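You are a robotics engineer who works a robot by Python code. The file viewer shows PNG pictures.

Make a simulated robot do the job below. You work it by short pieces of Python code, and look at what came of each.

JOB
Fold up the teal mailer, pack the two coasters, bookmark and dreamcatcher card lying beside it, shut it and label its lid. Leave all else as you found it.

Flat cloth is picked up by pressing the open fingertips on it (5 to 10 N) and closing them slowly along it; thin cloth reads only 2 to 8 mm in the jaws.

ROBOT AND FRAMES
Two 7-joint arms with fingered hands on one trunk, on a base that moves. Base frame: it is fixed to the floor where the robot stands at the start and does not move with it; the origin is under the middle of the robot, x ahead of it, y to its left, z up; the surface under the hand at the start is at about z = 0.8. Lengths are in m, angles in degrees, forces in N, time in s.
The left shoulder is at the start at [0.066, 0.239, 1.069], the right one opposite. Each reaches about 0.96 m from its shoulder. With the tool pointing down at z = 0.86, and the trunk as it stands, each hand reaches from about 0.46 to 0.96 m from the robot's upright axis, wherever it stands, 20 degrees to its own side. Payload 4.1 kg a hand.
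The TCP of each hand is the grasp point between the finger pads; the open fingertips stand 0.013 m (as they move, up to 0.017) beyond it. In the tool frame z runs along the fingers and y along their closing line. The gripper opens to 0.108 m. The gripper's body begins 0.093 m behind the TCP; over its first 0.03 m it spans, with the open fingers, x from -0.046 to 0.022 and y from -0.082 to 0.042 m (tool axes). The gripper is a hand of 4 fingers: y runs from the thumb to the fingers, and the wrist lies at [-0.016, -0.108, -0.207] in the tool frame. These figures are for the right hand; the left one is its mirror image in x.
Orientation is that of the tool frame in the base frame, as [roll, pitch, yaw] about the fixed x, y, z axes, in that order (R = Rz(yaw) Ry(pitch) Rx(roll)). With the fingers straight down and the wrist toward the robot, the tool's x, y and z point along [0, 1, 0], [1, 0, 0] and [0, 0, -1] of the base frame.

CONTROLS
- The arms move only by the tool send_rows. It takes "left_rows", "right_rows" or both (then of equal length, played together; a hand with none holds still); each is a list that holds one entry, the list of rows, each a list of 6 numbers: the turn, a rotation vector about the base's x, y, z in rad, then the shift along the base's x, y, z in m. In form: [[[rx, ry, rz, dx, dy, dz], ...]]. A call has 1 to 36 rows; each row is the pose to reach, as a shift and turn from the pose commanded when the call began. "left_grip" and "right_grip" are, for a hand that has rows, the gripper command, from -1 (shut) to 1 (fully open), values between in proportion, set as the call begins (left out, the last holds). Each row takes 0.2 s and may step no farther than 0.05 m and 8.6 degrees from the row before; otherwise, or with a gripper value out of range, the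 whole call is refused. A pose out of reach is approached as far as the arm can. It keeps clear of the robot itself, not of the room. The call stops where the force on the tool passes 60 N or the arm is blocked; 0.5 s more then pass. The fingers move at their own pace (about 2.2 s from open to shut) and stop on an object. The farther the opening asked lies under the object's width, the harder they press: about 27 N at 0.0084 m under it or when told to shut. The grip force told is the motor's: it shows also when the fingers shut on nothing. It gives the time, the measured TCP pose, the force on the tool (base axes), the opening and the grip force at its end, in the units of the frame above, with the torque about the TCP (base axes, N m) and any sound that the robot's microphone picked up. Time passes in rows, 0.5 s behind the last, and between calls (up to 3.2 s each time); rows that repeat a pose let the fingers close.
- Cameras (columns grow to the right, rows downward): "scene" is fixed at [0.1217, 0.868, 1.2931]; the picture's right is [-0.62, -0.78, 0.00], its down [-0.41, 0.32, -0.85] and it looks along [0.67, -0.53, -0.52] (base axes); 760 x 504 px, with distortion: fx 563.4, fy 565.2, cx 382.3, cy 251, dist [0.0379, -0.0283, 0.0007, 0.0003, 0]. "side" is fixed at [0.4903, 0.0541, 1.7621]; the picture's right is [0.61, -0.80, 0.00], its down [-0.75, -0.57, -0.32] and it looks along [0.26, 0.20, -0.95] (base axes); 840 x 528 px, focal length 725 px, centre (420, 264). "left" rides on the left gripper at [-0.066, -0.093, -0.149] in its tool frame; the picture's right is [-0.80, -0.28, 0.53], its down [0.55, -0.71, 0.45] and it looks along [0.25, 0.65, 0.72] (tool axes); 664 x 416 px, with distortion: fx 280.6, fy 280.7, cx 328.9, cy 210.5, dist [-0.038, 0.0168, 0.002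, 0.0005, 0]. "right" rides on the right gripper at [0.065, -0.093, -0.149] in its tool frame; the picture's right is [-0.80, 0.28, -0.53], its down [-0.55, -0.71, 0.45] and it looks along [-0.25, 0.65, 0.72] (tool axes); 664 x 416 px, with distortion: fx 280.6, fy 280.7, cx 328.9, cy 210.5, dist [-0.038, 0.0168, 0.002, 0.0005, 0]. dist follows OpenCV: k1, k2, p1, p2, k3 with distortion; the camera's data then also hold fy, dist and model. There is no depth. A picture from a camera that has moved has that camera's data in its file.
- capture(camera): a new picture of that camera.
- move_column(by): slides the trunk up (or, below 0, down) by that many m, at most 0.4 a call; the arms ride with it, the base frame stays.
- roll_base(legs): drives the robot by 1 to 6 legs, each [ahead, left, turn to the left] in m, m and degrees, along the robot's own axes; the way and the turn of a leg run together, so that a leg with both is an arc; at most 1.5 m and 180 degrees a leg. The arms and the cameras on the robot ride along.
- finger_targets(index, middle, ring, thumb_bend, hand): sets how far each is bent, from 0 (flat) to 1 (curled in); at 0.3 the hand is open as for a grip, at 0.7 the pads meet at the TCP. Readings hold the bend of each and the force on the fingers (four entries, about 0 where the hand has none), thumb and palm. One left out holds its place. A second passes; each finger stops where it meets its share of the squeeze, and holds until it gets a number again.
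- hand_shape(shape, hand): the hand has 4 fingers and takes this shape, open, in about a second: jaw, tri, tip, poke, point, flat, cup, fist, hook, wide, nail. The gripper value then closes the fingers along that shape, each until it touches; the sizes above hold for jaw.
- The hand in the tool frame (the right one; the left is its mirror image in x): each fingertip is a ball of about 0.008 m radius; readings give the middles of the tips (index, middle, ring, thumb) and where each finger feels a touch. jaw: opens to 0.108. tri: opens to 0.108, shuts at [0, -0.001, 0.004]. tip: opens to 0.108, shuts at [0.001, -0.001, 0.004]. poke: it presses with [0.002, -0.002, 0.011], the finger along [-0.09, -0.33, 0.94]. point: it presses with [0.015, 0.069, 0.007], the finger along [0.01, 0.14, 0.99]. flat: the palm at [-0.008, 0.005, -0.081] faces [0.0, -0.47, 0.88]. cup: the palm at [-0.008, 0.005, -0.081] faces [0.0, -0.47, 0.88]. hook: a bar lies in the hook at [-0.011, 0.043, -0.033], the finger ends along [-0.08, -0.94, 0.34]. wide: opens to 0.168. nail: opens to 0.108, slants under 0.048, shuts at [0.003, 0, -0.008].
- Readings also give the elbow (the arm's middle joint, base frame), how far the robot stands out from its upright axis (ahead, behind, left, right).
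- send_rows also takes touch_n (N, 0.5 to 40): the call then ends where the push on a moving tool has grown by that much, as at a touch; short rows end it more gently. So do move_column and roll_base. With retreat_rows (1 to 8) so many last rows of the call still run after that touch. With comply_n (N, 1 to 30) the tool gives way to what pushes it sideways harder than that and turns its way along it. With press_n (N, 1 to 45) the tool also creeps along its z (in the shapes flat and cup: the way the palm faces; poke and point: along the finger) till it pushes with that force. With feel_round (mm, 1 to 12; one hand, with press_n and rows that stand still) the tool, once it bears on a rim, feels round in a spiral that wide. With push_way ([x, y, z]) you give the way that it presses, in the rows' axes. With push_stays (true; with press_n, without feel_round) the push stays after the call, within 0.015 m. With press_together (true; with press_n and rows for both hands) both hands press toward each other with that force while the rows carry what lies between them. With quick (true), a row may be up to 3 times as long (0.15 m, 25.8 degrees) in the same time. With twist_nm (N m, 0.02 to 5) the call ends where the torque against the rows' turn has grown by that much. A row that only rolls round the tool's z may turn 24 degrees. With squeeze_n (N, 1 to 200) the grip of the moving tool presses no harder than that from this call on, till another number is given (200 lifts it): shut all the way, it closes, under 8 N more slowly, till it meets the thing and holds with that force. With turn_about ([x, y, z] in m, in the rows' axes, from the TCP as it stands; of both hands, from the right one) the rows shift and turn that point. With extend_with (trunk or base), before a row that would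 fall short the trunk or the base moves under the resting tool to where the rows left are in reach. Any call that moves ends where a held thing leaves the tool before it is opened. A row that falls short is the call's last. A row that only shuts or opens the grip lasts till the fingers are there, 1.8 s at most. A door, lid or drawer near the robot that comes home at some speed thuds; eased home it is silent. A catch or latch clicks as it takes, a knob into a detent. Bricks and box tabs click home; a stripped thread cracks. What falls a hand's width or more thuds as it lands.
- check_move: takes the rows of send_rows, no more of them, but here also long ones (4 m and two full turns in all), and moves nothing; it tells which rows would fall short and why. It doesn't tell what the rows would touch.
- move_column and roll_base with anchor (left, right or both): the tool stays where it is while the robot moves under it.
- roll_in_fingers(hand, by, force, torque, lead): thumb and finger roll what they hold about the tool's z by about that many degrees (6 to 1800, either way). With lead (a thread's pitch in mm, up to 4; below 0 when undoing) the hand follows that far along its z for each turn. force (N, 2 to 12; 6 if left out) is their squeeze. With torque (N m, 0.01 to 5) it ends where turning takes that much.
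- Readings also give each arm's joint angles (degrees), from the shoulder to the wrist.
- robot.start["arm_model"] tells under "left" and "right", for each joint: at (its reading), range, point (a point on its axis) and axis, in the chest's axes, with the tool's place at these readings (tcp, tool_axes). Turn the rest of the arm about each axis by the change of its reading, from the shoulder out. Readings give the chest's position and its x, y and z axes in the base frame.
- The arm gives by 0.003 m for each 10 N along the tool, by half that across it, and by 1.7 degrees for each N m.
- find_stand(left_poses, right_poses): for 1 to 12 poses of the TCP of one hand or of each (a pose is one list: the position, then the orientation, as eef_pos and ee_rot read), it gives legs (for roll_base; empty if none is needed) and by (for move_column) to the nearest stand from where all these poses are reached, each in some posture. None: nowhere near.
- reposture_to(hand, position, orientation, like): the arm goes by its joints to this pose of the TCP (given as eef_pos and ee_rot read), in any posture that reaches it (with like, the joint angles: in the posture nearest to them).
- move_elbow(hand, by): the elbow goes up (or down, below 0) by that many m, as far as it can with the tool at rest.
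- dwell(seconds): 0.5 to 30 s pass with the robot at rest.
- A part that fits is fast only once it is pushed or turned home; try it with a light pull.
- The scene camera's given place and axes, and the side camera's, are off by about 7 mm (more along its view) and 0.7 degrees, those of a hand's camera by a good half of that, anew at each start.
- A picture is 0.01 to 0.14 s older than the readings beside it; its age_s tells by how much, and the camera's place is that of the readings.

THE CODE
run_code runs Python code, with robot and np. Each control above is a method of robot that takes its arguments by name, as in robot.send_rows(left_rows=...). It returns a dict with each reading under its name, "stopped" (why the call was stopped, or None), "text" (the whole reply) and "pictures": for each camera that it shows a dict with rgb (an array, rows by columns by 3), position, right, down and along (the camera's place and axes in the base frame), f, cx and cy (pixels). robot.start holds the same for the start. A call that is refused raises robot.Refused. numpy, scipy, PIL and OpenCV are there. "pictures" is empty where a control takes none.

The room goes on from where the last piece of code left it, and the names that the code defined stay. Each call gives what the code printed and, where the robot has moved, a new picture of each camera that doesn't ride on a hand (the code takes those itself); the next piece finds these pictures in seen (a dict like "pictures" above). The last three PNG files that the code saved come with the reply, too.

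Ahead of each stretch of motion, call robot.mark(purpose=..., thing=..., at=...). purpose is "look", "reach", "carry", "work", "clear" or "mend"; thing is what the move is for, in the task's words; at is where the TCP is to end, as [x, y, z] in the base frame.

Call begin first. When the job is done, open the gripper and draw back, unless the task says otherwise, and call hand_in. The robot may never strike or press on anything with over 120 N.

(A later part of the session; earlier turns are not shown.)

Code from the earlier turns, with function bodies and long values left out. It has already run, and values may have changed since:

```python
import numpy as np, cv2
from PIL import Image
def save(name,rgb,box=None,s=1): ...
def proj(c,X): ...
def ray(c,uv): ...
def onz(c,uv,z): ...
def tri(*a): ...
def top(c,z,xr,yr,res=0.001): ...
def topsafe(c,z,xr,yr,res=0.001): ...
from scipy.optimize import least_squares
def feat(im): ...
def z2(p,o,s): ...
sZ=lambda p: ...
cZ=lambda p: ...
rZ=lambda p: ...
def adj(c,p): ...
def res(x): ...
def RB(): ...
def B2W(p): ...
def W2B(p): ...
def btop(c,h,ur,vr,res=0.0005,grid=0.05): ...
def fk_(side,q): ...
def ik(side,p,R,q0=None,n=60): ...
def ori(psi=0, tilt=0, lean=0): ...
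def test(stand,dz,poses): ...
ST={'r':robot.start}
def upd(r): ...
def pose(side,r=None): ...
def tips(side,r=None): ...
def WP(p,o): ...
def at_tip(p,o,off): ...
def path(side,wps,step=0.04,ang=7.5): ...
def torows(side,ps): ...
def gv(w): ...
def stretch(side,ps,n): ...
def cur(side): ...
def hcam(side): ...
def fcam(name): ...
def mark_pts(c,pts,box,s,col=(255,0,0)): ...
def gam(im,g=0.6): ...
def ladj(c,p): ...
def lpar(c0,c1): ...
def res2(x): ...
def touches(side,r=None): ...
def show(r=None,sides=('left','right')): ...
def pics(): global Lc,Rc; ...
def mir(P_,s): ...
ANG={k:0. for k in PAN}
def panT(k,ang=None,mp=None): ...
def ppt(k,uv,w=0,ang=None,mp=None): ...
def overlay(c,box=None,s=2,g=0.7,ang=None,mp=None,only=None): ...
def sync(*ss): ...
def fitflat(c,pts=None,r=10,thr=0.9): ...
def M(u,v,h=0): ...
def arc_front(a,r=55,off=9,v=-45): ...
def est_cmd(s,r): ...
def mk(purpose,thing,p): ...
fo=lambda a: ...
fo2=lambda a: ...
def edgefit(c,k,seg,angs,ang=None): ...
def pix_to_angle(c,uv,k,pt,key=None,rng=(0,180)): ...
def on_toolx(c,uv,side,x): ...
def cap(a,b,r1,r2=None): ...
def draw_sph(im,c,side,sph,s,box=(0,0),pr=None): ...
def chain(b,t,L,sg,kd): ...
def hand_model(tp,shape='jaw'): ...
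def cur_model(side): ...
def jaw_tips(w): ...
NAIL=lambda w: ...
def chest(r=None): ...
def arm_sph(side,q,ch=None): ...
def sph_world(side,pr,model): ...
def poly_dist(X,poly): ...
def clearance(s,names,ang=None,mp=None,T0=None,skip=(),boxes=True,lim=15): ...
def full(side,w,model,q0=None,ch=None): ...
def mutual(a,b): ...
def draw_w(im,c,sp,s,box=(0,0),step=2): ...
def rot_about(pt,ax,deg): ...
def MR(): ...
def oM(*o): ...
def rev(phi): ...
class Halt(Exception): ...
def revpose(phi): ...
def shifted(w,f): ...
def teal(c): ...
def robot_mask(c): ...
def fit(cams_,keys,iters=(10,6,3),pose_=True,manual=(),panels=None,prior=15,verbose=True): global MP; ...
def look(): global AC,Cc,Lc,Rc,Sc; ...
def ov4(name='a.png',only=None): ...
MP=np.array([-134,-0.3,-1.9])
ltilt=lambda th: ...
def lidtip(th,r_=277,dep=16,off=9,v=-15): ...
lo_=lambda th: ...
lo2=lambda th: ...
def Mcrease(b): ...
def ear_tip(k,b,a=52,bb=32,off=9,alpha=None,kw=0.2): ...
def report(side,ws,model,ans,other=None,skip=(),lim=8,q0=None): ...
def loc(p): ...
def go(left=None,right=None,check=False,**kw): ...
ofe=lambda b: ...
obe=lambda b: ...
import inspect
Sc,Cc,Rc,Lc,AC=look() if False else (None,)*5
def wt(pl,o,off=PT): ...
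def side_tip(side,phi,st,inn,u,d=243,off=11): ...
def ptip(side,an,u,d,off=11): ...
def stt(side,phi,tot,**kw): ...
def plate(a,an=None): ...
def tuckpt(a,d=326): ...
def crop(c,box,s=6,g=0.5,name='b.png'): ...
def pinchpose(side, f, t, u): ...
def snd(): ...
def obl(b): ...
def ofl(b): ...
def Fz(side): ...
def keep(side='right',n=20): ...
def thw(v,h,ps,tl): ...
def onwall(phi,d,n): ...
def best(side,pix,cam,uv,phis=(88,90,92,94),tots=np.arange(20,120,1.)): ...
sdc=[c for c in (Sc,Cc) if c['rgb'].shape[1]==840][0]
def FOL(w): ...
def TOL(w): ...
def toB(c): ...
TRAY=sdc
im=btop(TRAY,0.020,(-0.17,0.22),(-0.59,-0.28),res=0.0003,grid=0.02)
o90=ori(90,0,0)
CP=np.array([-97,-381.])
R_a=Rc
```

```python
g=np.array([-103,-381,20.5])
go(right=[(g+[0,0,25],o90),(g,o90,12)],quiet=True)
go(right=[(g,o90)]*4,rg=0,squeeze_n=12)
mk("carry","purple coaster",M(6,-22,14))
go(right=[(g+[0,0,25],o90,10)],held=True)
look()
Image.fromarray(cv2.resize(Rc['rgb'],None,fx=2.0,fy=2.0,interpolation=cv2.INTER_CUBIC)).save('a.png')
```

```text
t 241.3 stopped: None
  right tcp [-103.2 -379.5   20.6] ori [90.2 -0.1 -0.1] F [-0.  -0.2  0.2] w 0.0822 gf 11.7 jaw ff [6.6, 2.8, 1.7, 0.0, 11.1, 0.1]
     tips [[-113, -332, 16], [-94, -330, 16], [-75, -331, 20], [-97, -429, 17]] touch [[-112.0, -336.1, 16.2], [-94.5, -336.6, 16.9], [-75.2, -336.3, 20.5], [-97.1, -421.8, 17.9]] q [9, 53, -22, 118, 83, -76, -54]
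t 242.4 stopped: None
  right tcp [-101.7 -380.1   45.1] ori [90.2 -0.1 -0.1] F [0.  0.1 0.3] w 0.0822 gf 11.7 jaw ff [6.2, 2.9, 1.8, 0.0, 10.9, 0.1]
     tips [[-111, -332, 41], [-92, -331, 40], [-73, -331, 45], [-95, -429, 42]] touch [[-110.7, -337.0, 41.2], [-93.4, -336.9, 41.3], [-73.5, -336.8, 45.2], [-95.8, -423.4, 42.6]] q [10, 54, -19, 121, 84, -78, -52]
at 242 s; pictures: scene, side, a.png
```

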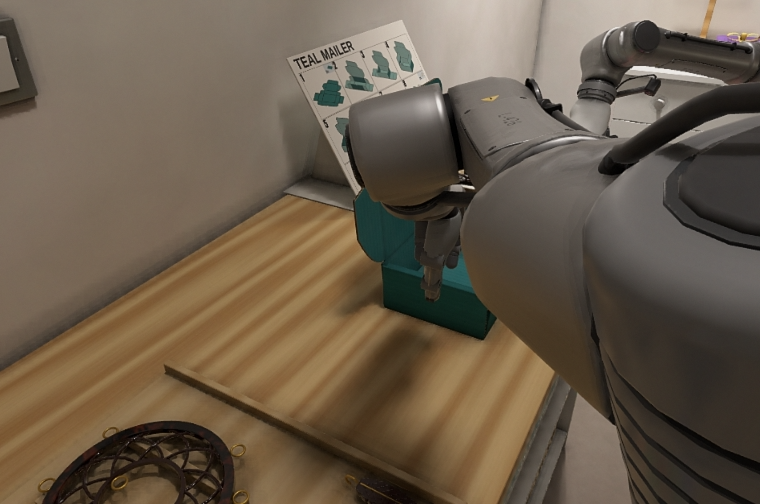

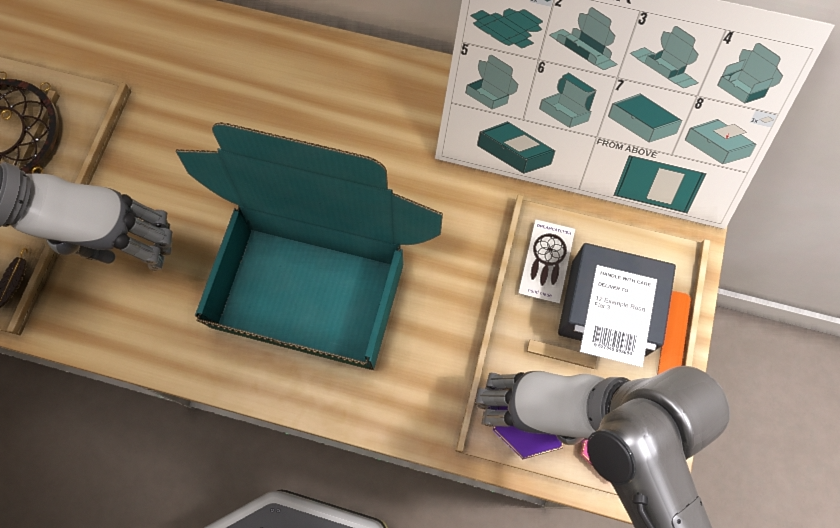

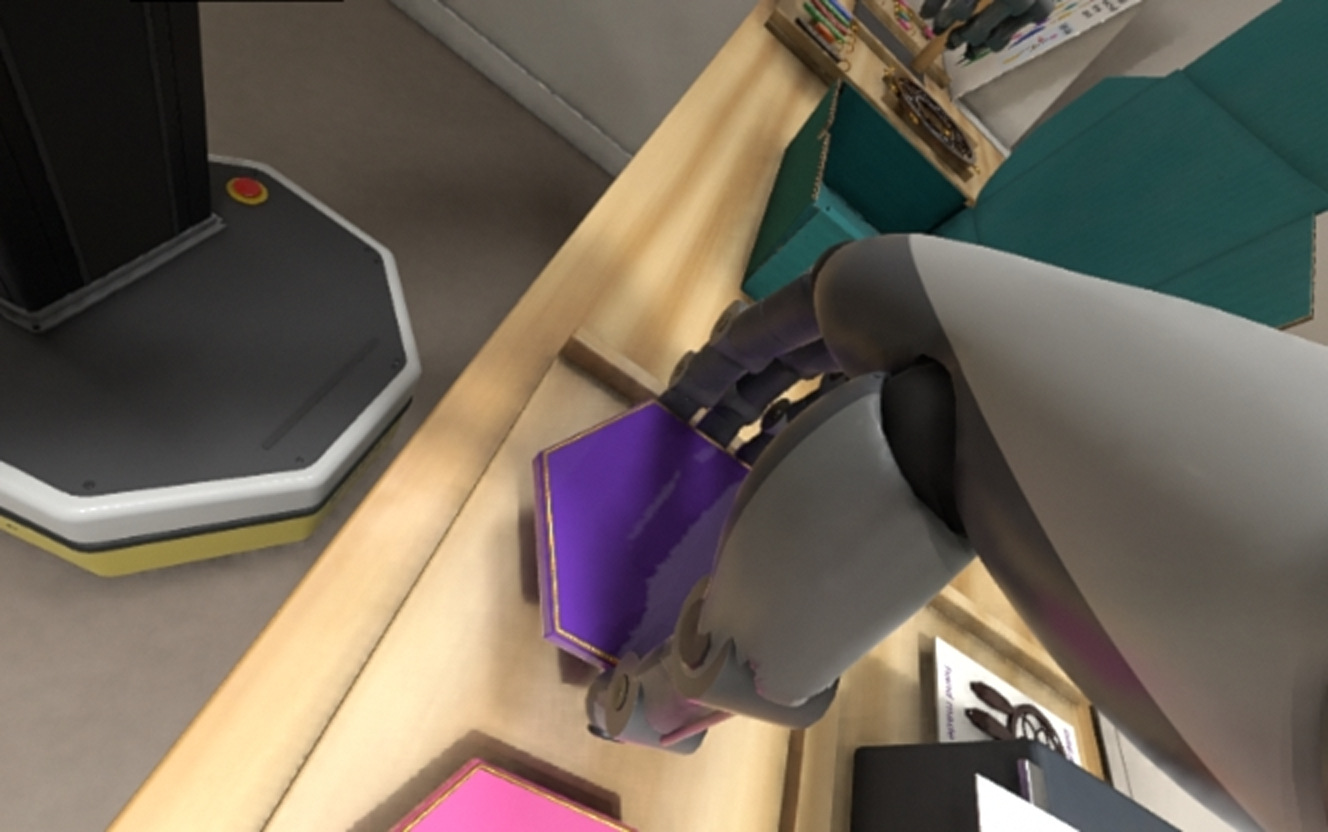

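```python
oB=oM(90,0,0); ANG['front']=87
pl=M(-2,0,12.8)
car=[(np.array([-92,-345,95.]),o90),(np.array([-50,-220,118.]),oB),(pl+[-4,-25,100],oB),(pl+[0,0,72],oB),(pl+[0,0,15],oB,25),(pl,oB,6)]
report('right',[w[:2] for w in car],hand_model(jaw_tips(96)),[ANG]*6,other=full('left',cur('left'),cur_model('left')),lim=22)
go(right=car,check=True)
```

```text
0 [ -92 -345   95] {} ('middle', 'middle', 353) [125 -81 -43] 
1 [ -50 -220  118] {} ('middle', 'middle', 223) [123 -83 -29] 
2 [-15 -80 113] {} ('middle', 'middle', 86) [111 -81 -22] 
3 [-11 -55  85] {'arm/tuck': 17} ('middle', 'middle', 71) [106 -78 -23] 
4 [-11 -55  28] {'indextip/base': 16, 'middletip/base': 16, 'ringtip/base': 20, 'thumbtip/base': 17, 'arm/lid': 13, 'arm/tuck': 13, 'arm/lfR': 14, 'indextip/table': 19, 'middletip/table': 19, 'thumbtip/table': 20} ('middle', 'middle', 98) [101 -73 -29] 
5 [-11 -55  13] {'index/base': 20, 'indextip/base': 1, 'middle/base': 19, 'middletip/base': 1, 'ringtip/base': 5, 'thumb/base': 21, 'thumbtip/base': 2, 'arm/lid': 11, 'arm/tuck': 12, 'arm/lfR': 10, 'indextip/table': 4, 'middletip/table': 4, 'ringtip/table': 8, 'thumbtip/table': 5} ('middle', 'middle', 106) [ 99 -72 -30] 
17 rows: every row is in reach
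at 242 s; pictures: scene, side
```

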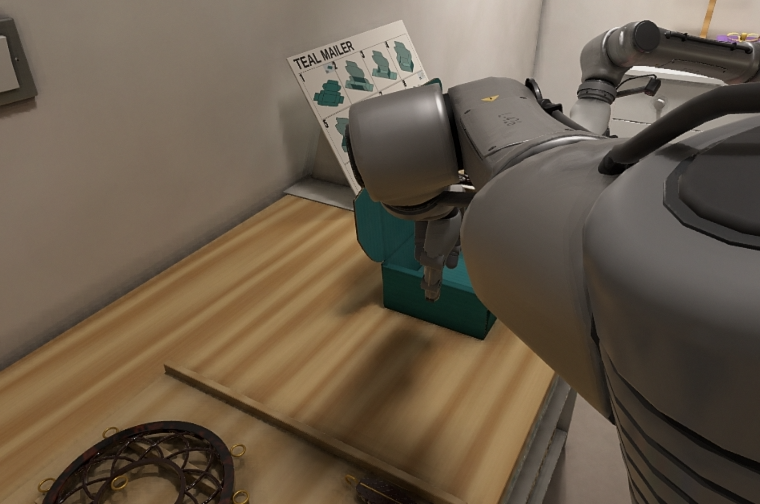

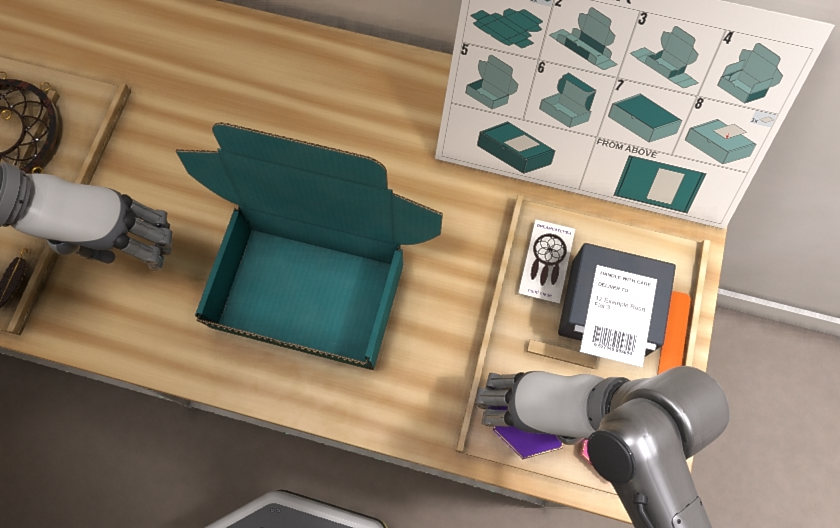

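```python
oB=oM(82,0,0)
pl=M(-2,0,12.8)
car=[(np.array([-92,-345,95.]),o90),(np.array([-50,-220,118.]),oB),(pl+[-4,-25,100],oB),(pl+[0,0,72],oB),(pl+[0,0,15],oB,25),(pl,oB,6)]
go(right=car,held=True)
mk("clear","purple coaster",pl+[0,0,90])
go(right=[(pl,oB),(pl,oB),(pl+[0,0,20],oB),(pl+[0,0,80],oB)],rg=96)
CK=np.array([-95,-495.])
mk("reach","pink coaster",np.array([CK[0]-6,CK[1],20.5]))
go(right=[(pl+[-5,-30,105],oB),(np.array([-50,-260,125.]),ori(86,0,0)),(np.array([-95,-450,105.]),o90),(np.array([CK[0]-6,CK[1],70]),o90,25)],rg=96)
look(); R_b=Rc
Image.fromarray(cv2.resize(Rc['rgb'],None,fx=2.4,fy=2.4,interpolation=cv2.INTER_CUBIC)).save('a.png')
Image.fromarray(btop(Rc,0.020,(-0.17,0.22),(-0.59,-0.28),res=0.0003,grid=0.02)).save('b.png')
```

```text
t 247.0 stopped: None
  right tcp [-10.6 -53.7  11.7] ori [82.6  0.  -0.1] F [-0.3  0.6  1.9] w 0.0831 gf 12.3 jaw ff [5.9, 5.4, 2.1, 0.0, 11.1, 0.0]
     tips [[-13, -5, 7], [5, -6, 7], [24, -9, 11], [-11, -103, 9]] touch [[-13.3, -9.9, 6.4], [6.2, -9.5, 4.2], [22.4, -14.4, 11.7], [-10.3, -98.1, 8.4]] q [33, 19, -48, 102, 52, -72, -22]
t 248.5 stopped: None
  right tcp [ -9.9 -57.2  95.5] ori [82.1 -0.2  0. ] F [-0.2 -0.   0.3] w 0.0953 gf 0.1 jaw ff [0.0, 0.0, 0.0, 0.0, 0.0, 0.1]
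     tips [[-12, -1, 91], [8, -4, 91], [26, -5, 94], [-11, -114, 93]] touch None q [38, 21, -44, 111, 56, -79, -14]
t 252.4 stopped: None
  right tcp [-100.9 -494.3   68.3] ori [89.9  0.3  0. ] F [ 0.3  0.3 -1. ] w 0.0953 gf 0.0 jaw ff [0.0, 0.0, 0.1, 0.1, 0.0, 0.0]
     tips [[-110, -439, 64], [-91, -440, 64], [-73, -438, 67], [-94, -551, 65]] touch None q [6, 61, -8, 111, 96, -83, -66]
at 252 s; pictures: scene, side, a.png, b.png
```

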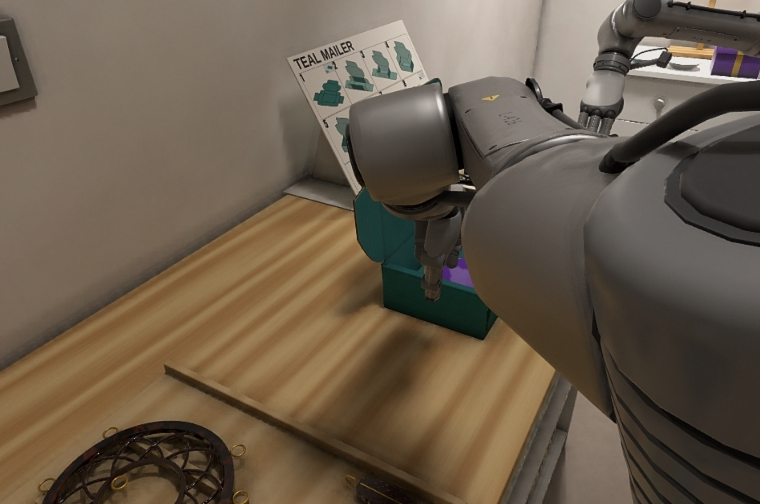

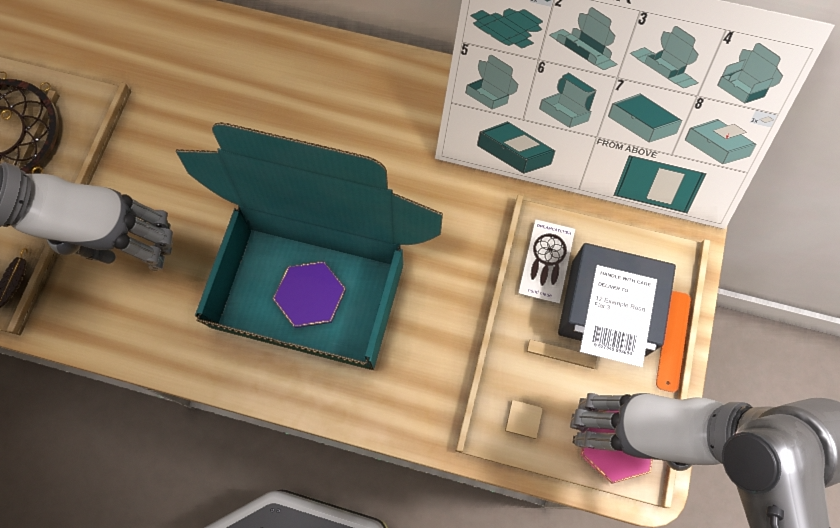

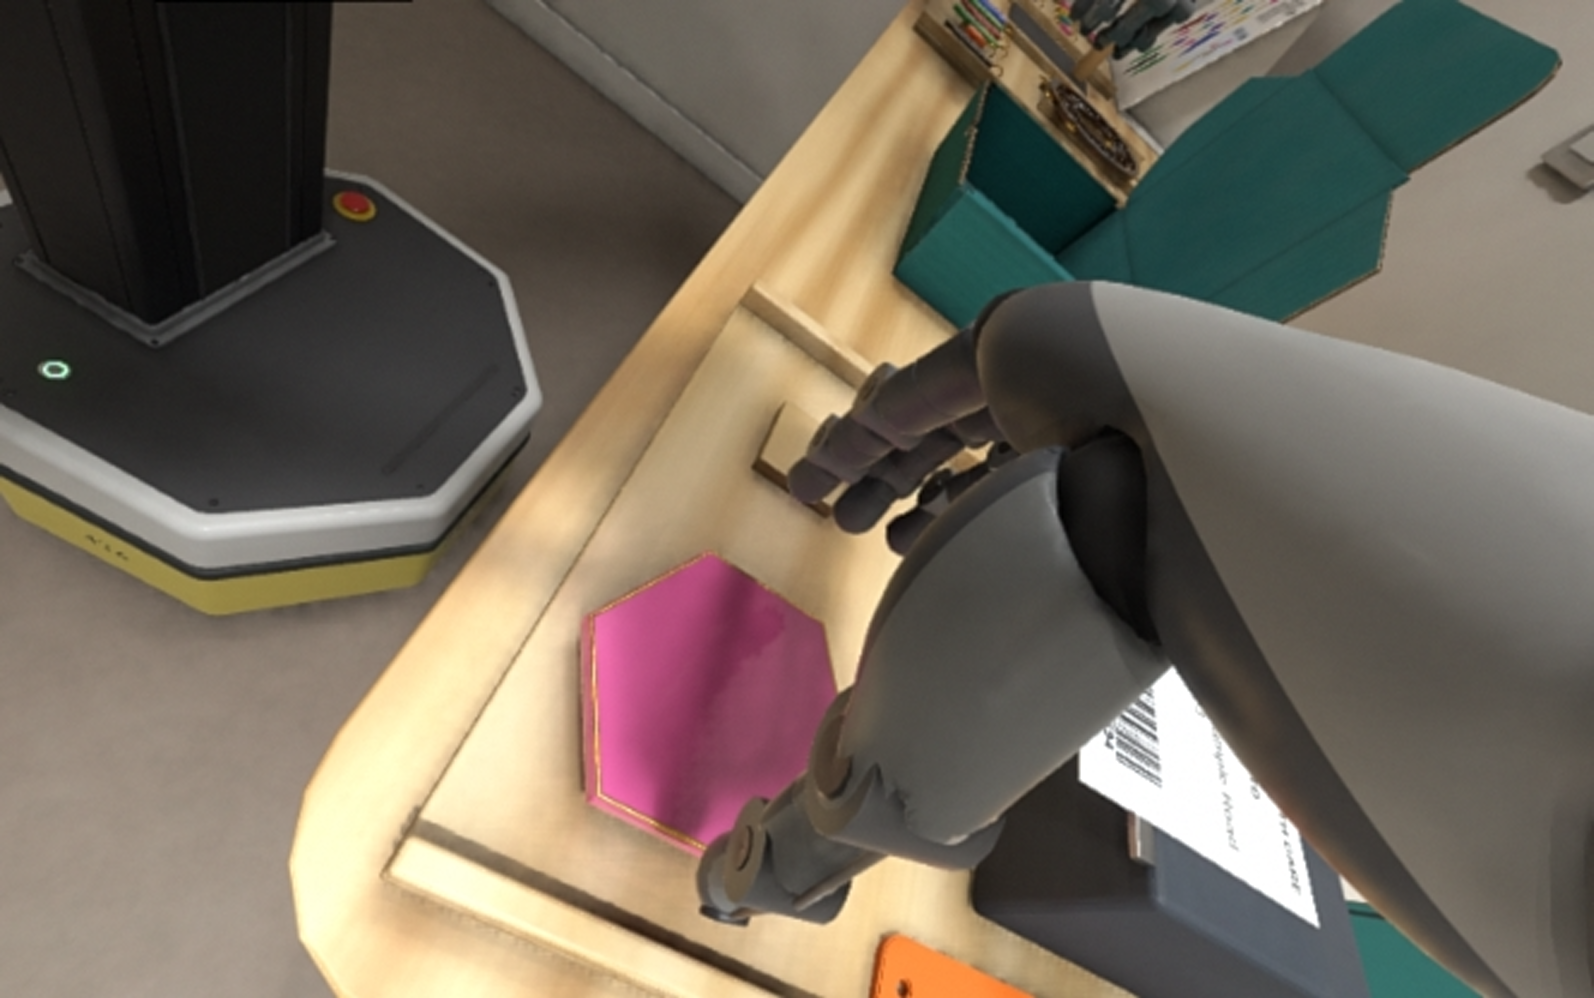

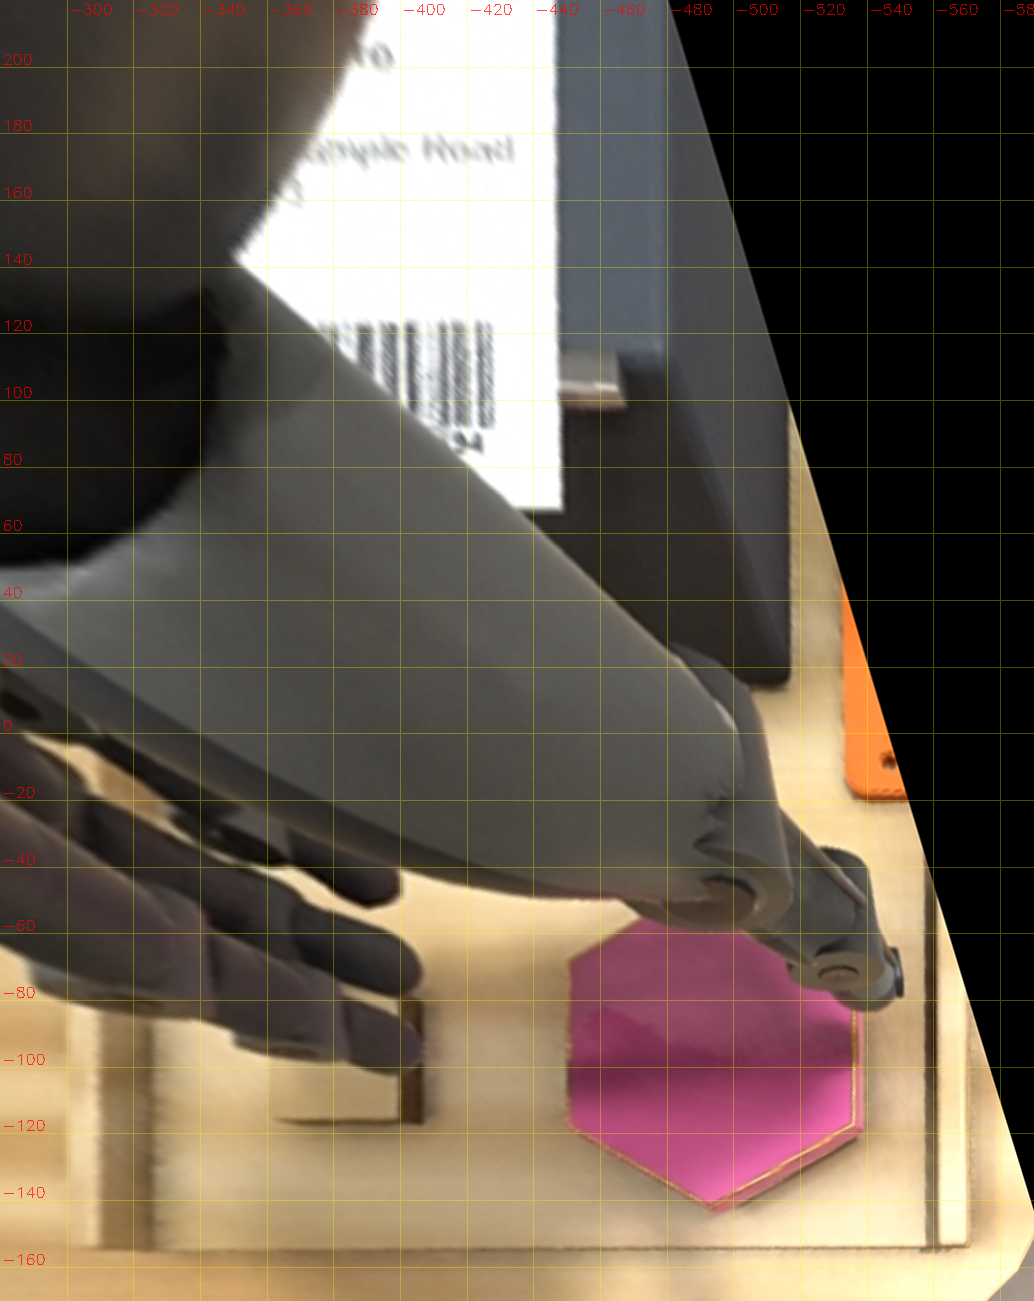

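```python
g=np.array([-100.5,-493.0,20.5])
go(right=[(g+[0,0,22],o90),(g,o90,11)],quiet=True)
go(right=[(g,o90)]*4,rg=0,squeeze_n=12)
pl=M(-2,0,17.5)
mk("carry","pink coaster",pl)
car=[(g+[0,0,25],o90,12),(np.array([-98,-450,90.]),o90),(np.array([-85,-345,115.]),o90),(np.array([-50,-220,120.]),oB),(pl+[-4,-25,96],oB),(pl+[0,0,68],oB),(pl+[0,0,15],oB,25),(pl,oB,6)]
go(right=car[:1],held=True)
assert 0.075<ST['r']['right_gripper_width']<0.09
go(right=car[1:],held=True)
mk("clear","pink coaster",pl+[0,0,90])
go(right=[(pl,oB),(pl,oB),(pl+[0,0,20],oB),(pl+[0,0,78],oB),(pl+[-5,-30,105],oB),(np.array([-40,-250,135.]),ori(65,0,0))],rg=96)
look(); ov4()
```

```text
t 254.7 stopped: None
  right tcp [-100.3 -491.4   22. ] ori [90.   0.3  0. ] F [-0.1 -0.2  0.2] w 0.0842 gf 12.3 jaw ff [5.6, 3.2, 2.3, 0.0, 11.4, 0.0]
     tips [[-108, -442, 18], [-90, -442, 18], [-72, -442, 22], [-95, -541, 18]] touch [[-108.4, -446.9, 17.2], [-90.0, -448.0, 18.4], [-72.1, -447.7, 21.7], [-94.9, -533.6, 18.7]] q [6, 58, -12, 107, 93, -81, -70]
t 255.6 stopped: None
  right tcp [-100.4 -494.    46.5] ori [90.  -0.4  0.1] F [-0.1 -0.4 -0.7] w 0.0842 gf 11.6 jaw ff [5.6, 3.5, 2.3, 0.0, 11.3, 0.0]
     tips [[-108, -445, 42], [-90, -444, 42], [-72, -445, 46], [-95, -543, 43]] touch [[-108.7, -449.8, 40.5], [-89.9, -450.3, 42.0], [-73.0, -449.6, 46.2], [-95.3, -537.3, 43.5]] q [6, 60, -11, 110, 94, -82, -68]
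t 260.8 stopped: None
  right tcp [-12.1 -55.   17.2] ori [82.5 -0.6  0. ] F [ 0.6  0.3 -1.1] w 0.0839 gf 11.4 jaw ff [5.4, 3.6, 2.1, 0.0, 11.2, 0.1]
     tips [[-14, -5, 11], [4, -6, 12], [21, -10, 16], [-12, -105, 14]] touch [[-14.4, -10.4, 11.5], [2.3, -12.9, 12.7], [20.2, -14.8, 16.1], [-12.1, -97.6, 15.0]] q [34, 19, -48, 103, 52, -72, -21]
t 264.7 stopped: None
  right tcp [ -38.9 -249.   137.1] ori [65.  -0.3  0. ] F [ 0.3 -0.4  0.8] w 0.0976 gf 0.0 jaw ff [0.1, 0.1, 0.1, 0.0, 0.1, 0.0]
     tips [[-22, -194, 132], [-8, -201, 134], [10, -210, 135], [-56, -302, 135]] touch None q [23, 41, -27, 130, 61, -82, -7]
at 265 s; pictures: scene, side, a.png
```

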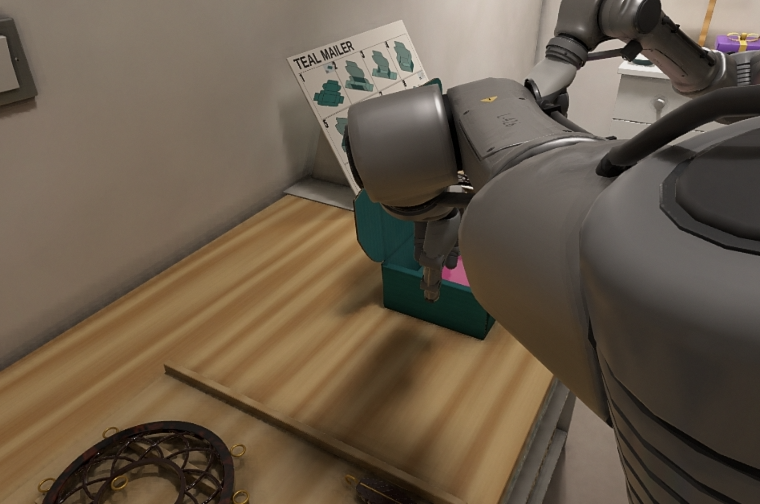

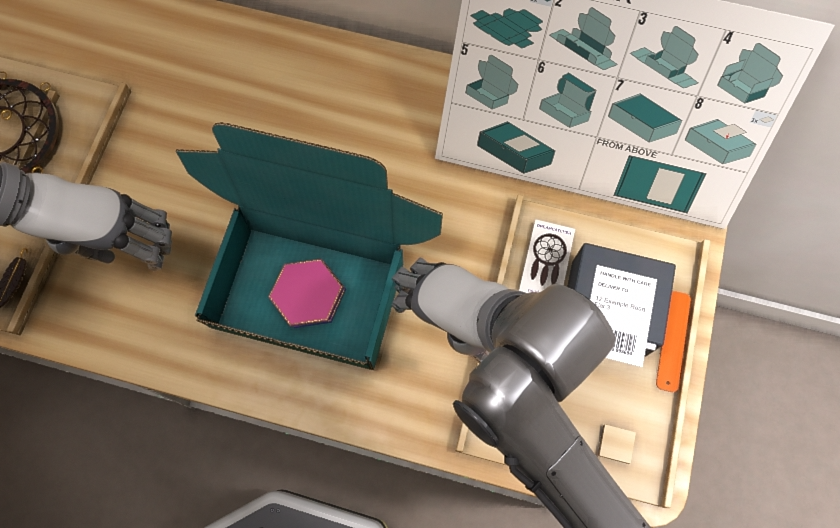

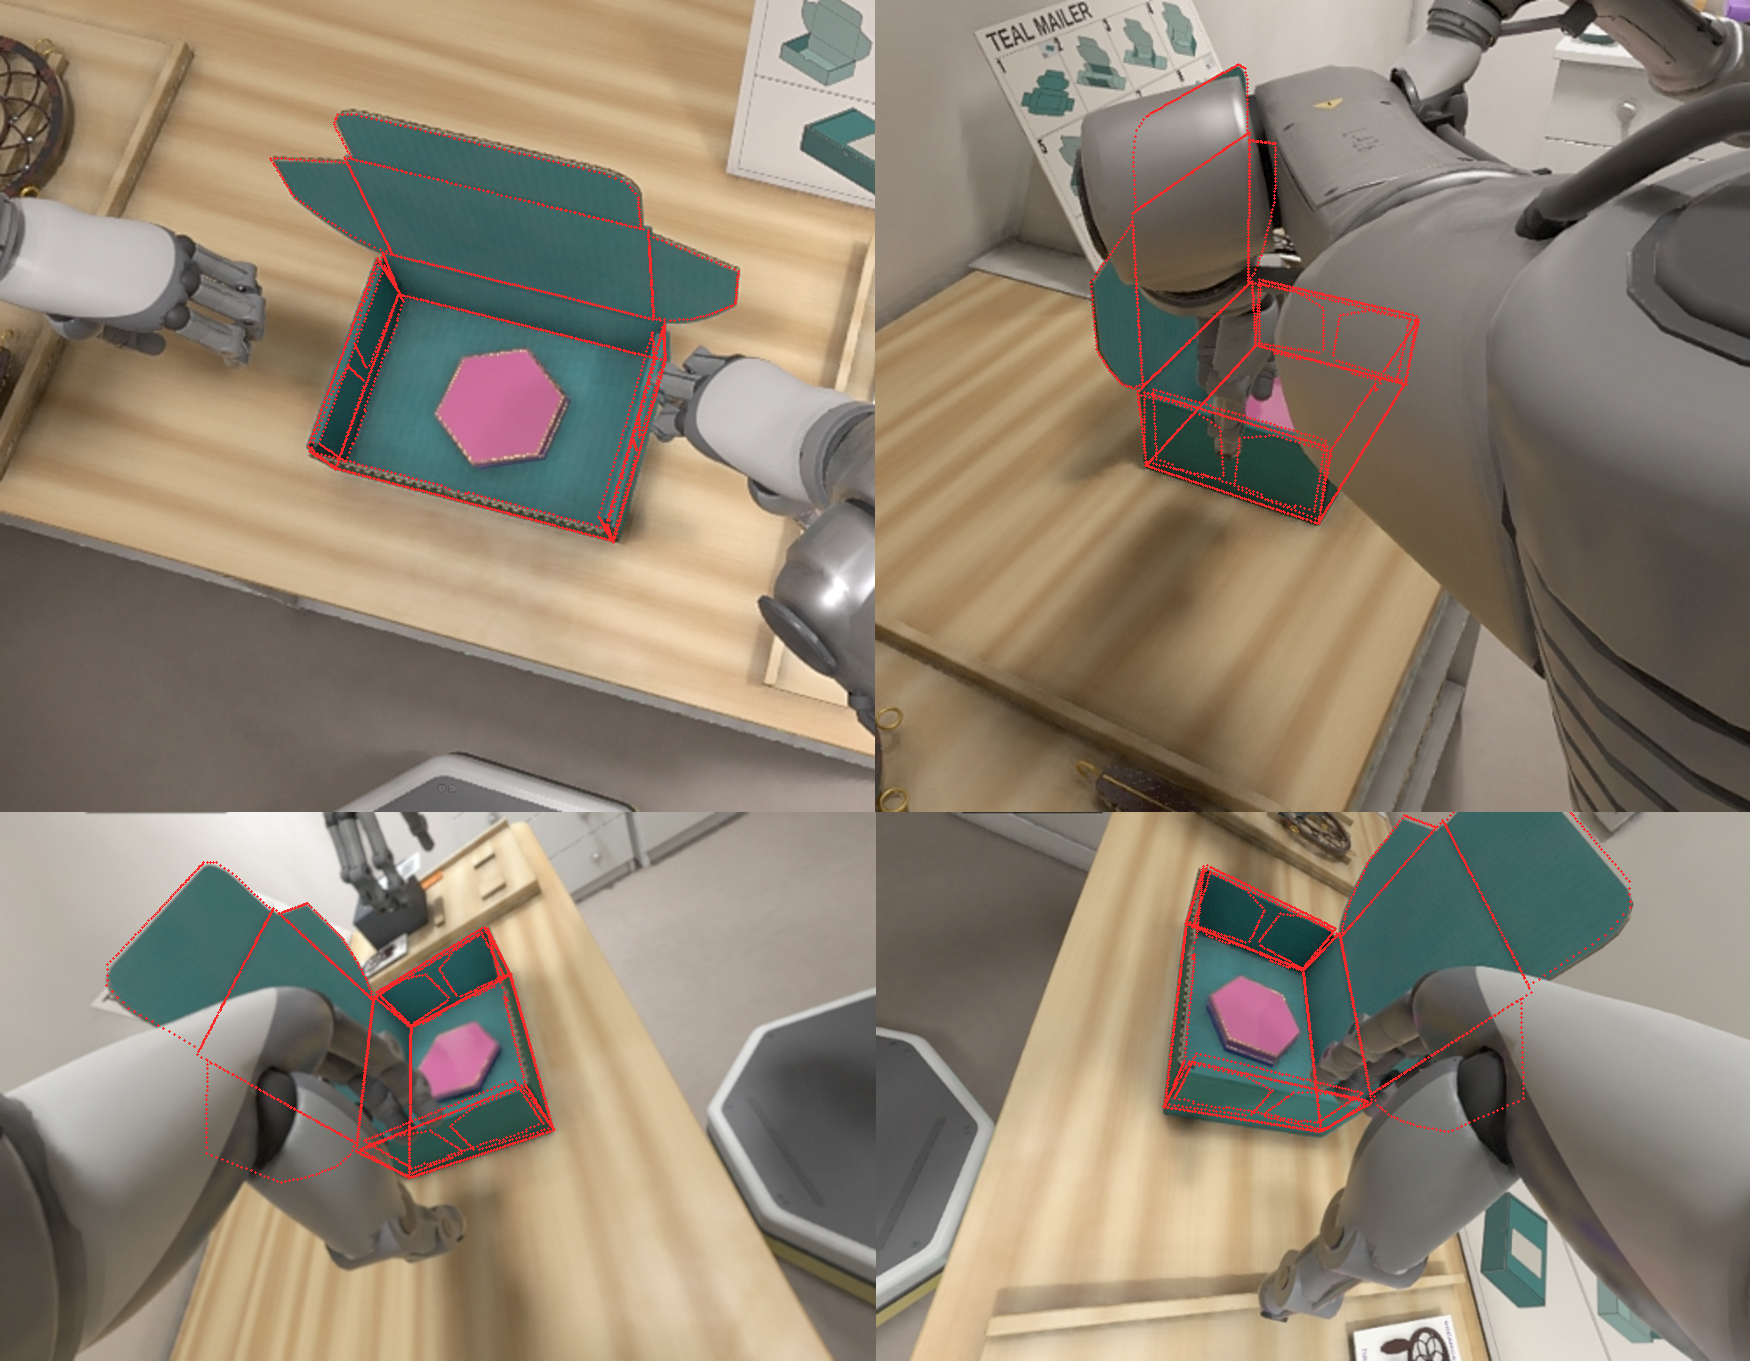

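```python
BK=np.array([55.5,-544.])
oK=ori(-3,0,0)
mk("reach","bookmark",np.array([BK[0],BK[1],14]))
go(right=[(np.array([0,-400,140.]),ori(30,0,0)),(np.array([50,-543,118.]),oK)],rg=108,squeeze_n=6)
upd(robot.finger_targets(index=0.17,middle=0.17,ring=1.0,thumb_bend=0.12,hand='right'))
r=ST['r']; print(np.round(np.array(r['right_fingertips'])*1000,1), r['right_bend'], r['right_gripper_width'])
look(); R_c=Rc
Image.fromarray(cv2.resize(Rc['rgb'],None,fx=2.4,fy=2.4,interpolation=cv2.INTER_CUBIC)).save('a.png')
Image.fromarray(btop(Rc,0.014,(-0.06,0.20),(-0.60,-0.30),res=0.00025,grid=0.02)).save('b.png')
```

```text
t 267.8 stopped: None
  right tcp [  47.7 -544.   116.7] ori [-3.  -0.4  0.2] F [-0.5 -0.1 -0.1] w 0.1027 gf 0.2 jaw ff [0.1, 0.1, 0.1, 0.0, 0.1, 0.0]
     tips [[108, -539, 112], [109, -557, 112], [108, -574, 115], [-14, -548, 115]] touch None q [12, 45, -5, 111, 35, -79, 24]
[[  9.5  73.5  -3.1]
 [ -9.8  78.7   0.2]
 [-33.3  45.9   3.1]
 [ -8.9 -72.1  -2.1]] [0.24, 0.21, 0.41, 0.26] 0.1316
at 269 s; pictures: scene, side, a.png, b.png
```

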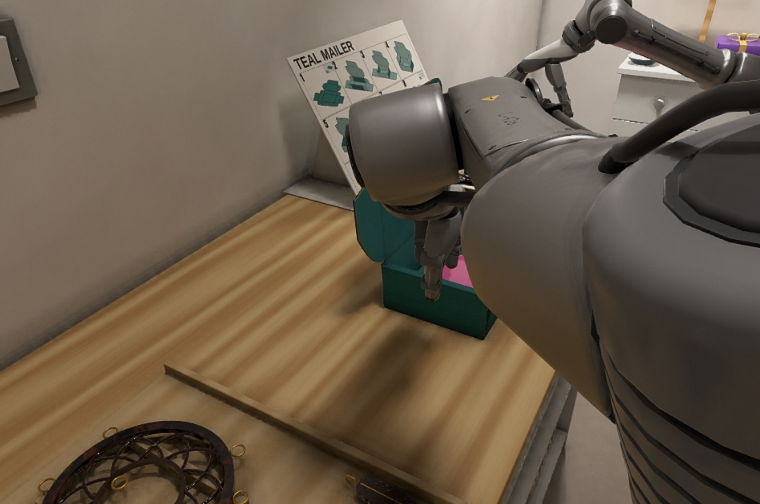

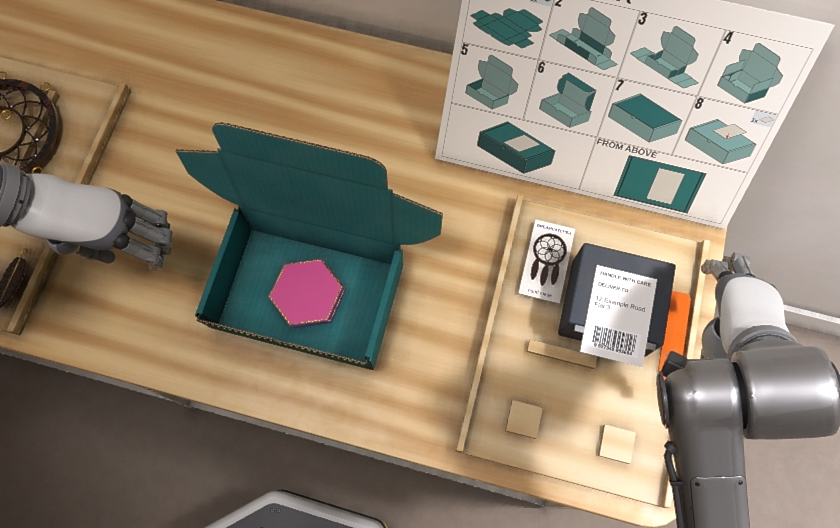

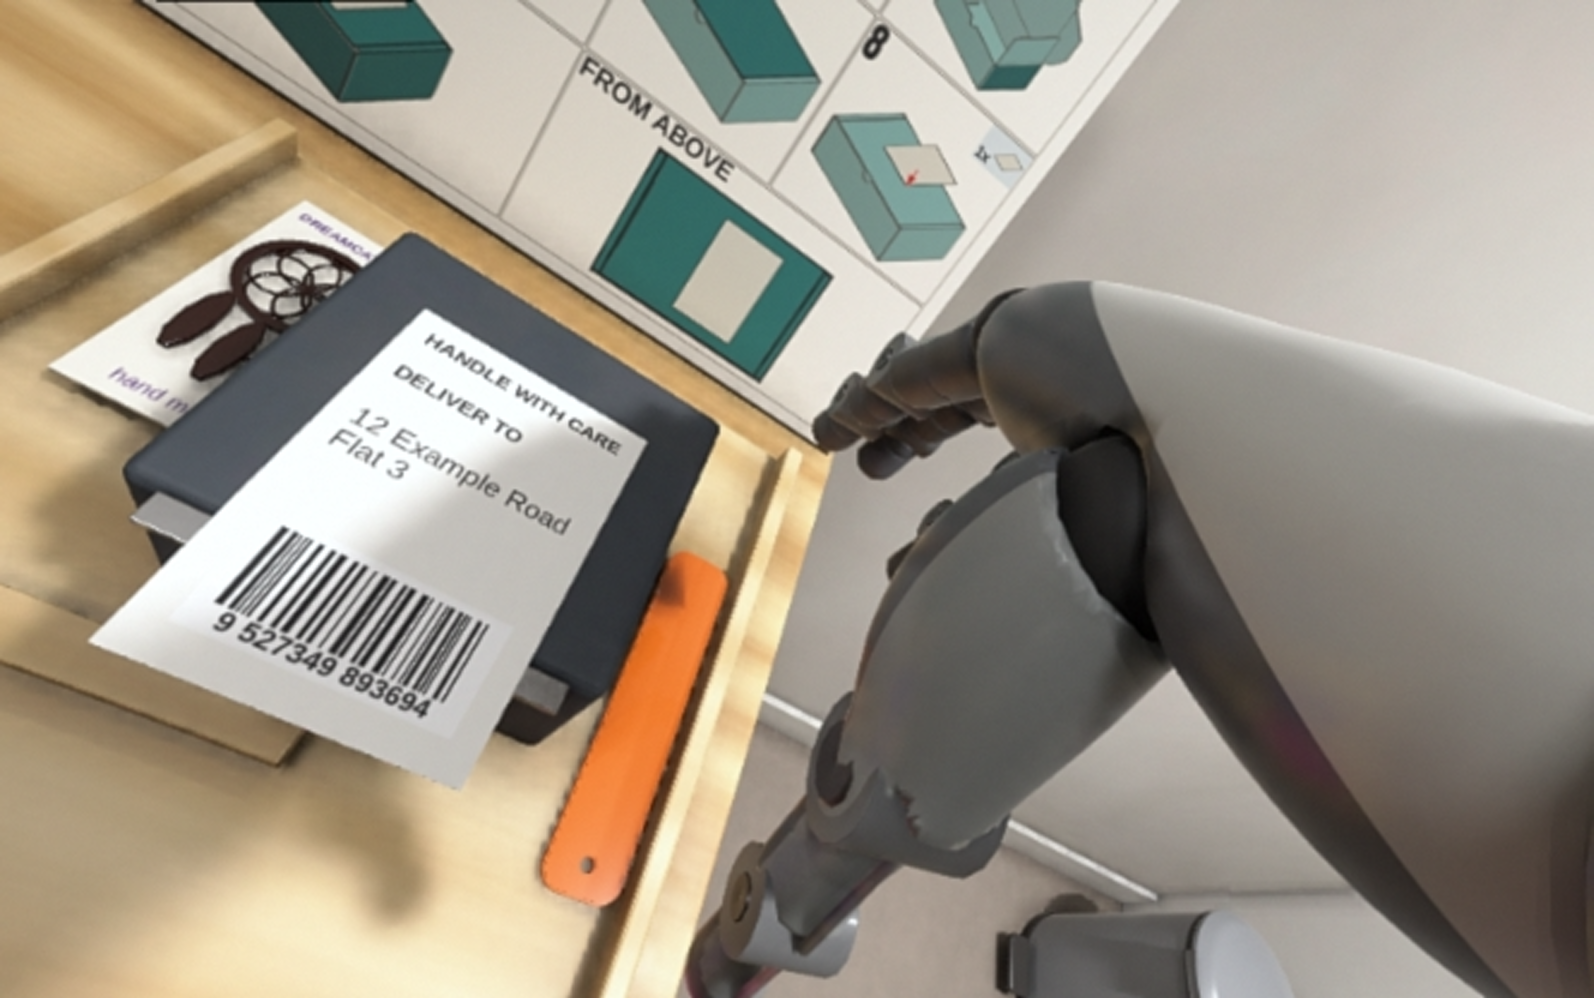

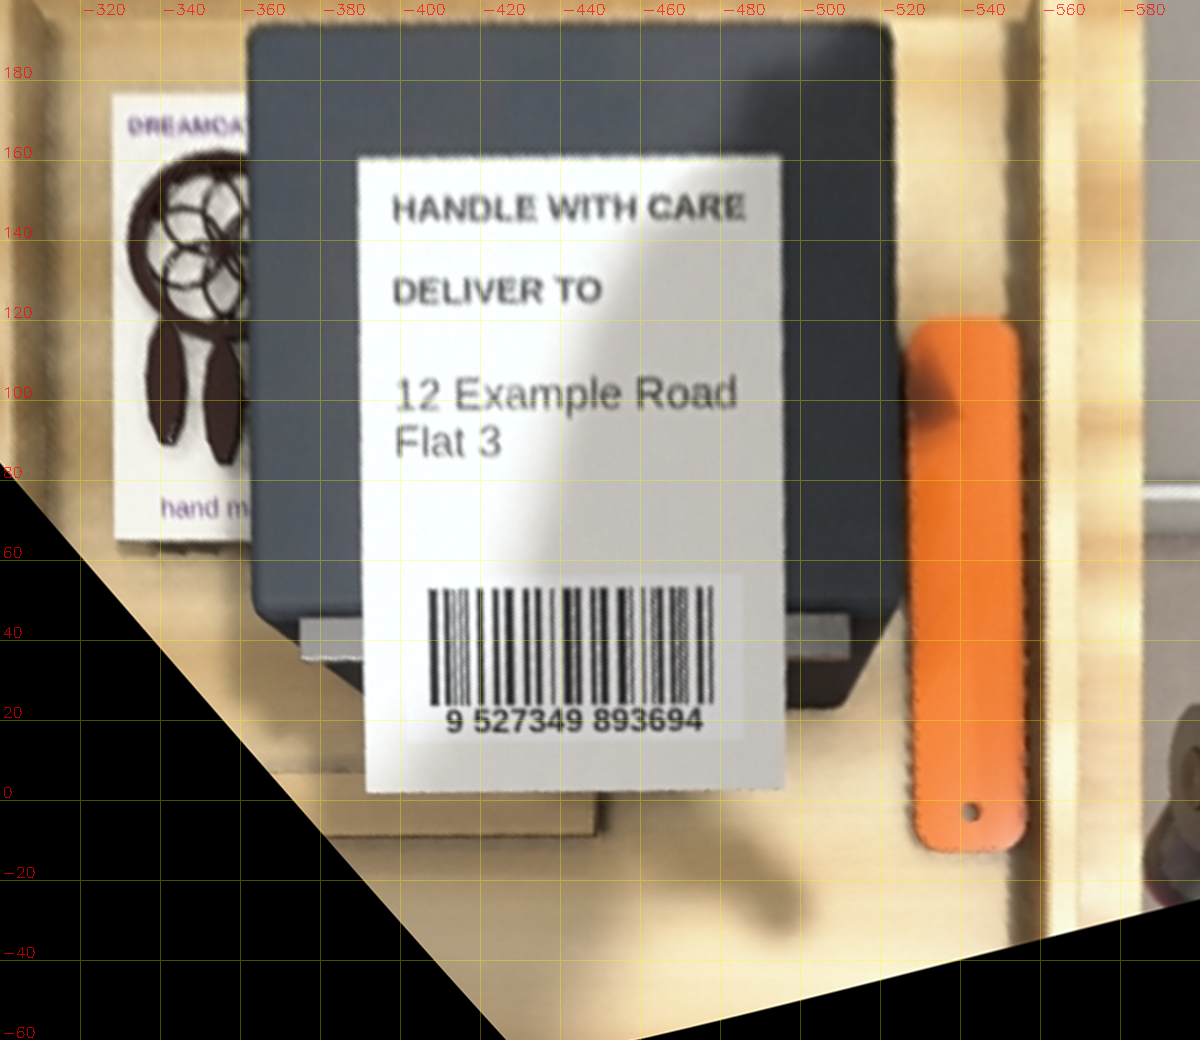

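```python
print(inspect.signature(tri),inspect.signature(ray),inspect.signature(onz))
def o24(x,y,s=2.4,b=(0,0)): return ((x+0.5)/s-0.5+b[0],(y+0.5)/s-0.5+b[1])
def oT(x,y): return o24(x,y,4,(450,195))
def T3(obs):
    # least squares through reprojection
    def f(p): return np.concatenate([np.array(proj(c,B2W(p/1000))).ravel()[:2]-np.array(px) for c,px in obs])
    s=least_squares(f,np.array([50,-450,20.])); return np.round(s.x,1),np.round(s.fun,1)
print('hole',T3([(R_c,o24(587,865)),(R_b,o24(905,989)),(TRAY,oT(872,750))]))
print('card near-left',T3([(R_c,o24(49,366)),(R_a,o24(1043,777)),(TRAY,oT(277,394))]))
print('card far-left',T3([(R_c,o24(305,201)),(R_a,o24(1198,872)),(TRAY,oT(342,100))]))
print('label near-left',T3([(R_c,o24(89,640)),(R_a,o24(1027,922)),(TRAY,oT(521,626))]))
print('label near-right',T3([(R_c,o24(460,789)),(R_b,o24(1080,778)),(TRAY,oT(771,688))]))
print('label far-right',T3([(R_c,o24(648,438)),(R_b,o24(1319,927)),(TRAY,oT(829,337))]))
print('label far-left',T3([(R_c,o24(423,309)),(TRAY,oT(585,279))]))
print('rim front inner top',T3([(R_b,o24(408,838)),(TRAY,oT(864,1245))]))
print('riser corner',T3([(R_b,o24(762,455)),(sdc if False else TRAY,oT(0,0))][:1]*2) if False else '')
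```

```text
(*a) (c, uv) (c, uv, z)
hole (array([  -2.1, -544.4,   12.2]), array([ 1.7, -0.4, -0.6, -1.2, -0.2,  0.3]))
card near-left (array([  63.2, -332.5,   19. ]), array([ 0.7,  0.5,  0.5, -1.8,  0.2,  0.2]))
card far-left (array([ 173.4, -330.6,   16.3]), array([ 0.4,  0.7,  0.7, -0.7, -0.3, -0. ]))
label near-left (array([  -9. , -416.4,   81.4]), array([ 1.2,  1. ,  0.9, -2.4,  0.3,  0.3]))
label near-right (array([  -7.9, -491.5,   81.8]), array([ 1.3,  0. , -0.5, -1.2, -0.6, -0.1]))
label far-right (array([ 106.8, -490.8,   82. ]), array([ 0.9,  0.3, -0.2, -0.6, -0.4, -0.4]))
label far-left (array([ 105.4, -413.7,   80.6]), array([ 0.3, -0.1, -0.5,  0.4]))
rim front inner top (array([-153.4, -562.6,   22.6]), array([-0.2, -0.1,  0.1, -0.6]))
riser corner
at 269 s; pictures: none, as the robot has not moved
```

```python
r=robot.capture(camera='right'); upd(r) if 'right_fingertips' in r else print(r.keys())
r=ST['r']; print(np.round(np.array(r['right_fingertips'])*1000,1), r['right_bend'], r['right_gripper_width']); show()
```

```text
dict_keys(['stopped', 'text', 'taken', 'pictures'])
[[  9.5  73.5  -3.1]
 [ -9.8  78.7   0.2]
 [-33.3  45.9   3.1]
 [ -8.9 -72.1  -2.1]] [0.24, 0.21, 0.41, 0.26] 0.1316
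t 269.0 stopped: None
  left tcp [-49.1 131.3 136.1] ori [-75.1   4.8  -0.3] F [-0.1  0.1  0. ] w 0.0444 gf 0.0 jaw ff [0.0, 0.1, 0.0, 0.0, 0.0, 0.1]
     tips [[-50, 101, 135], [-32, 106, 135], [-14, 110, 138], [-55, 160, 130]] touch None q [37, 76, -53, 130, 86, -42, -20]
  right tcp [  47.7 -544.   116.6] ori [-3.  -0.4  0.2] F [-0.1  0.1  0. ] w 0.1316 gf 0.0 fingers ff [0.1, 0.1, 0.0, 0.0, 0.0, 0.1]
     tips [[122, -538, 119], [126, -558, 116], [92, -580, 113], [-25, -549, 119]] touch None q [12, 45, -5, 111, 35, -79, 24]
at 269 s; pictures: none, as the robot has not moved
```

```python
oK=ori(-2.7,1,0)
gK=np.array([54.5,-536.5,11.5])
go(right=[(gK+[0,-1.5,70],oK,20),(gK+[0,-1,32],oK,15)])
r=ST['r']; print(np.round(np.array(r['right_fingertips'])*1000,1), r['right_bend'], r['right_gripper_width'])
look(); R_d=Rc
Image.fromarray(cv2.resize(Rc['rgb'],None,fx=2.4,fy=2.4,interpolation=cv2.INTER_CUBIC)).save('a.png')
```

```text
t 270.5 stopped: None
  right tcp [  54.3 -537.3   41.6] ori [-2.4  1.4 -0.3] F [ 0.1  0.2 -0.3] w 0.1365 gf 0.1 fingers ff [0.1, 0.1, 0.1, 0.1, 0.1, 0.0]
     tips [[134, -531, 49], [139, -551, 45], [77, -571, 42], [-17, -543, 41]] touch None q [10, 40, -9, 104, 28, -68, 21]
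[[  9.2  80.   -5.2]
 [-10.2  85.7  -0.8]
 [-32.5  24.5   0.8]
 [ -8.6 -70.6  -1.1]] [0.17, 0.17, 0.58, 0.14] 0.1365
at 270 s; pictures: scene, side, a.png
```

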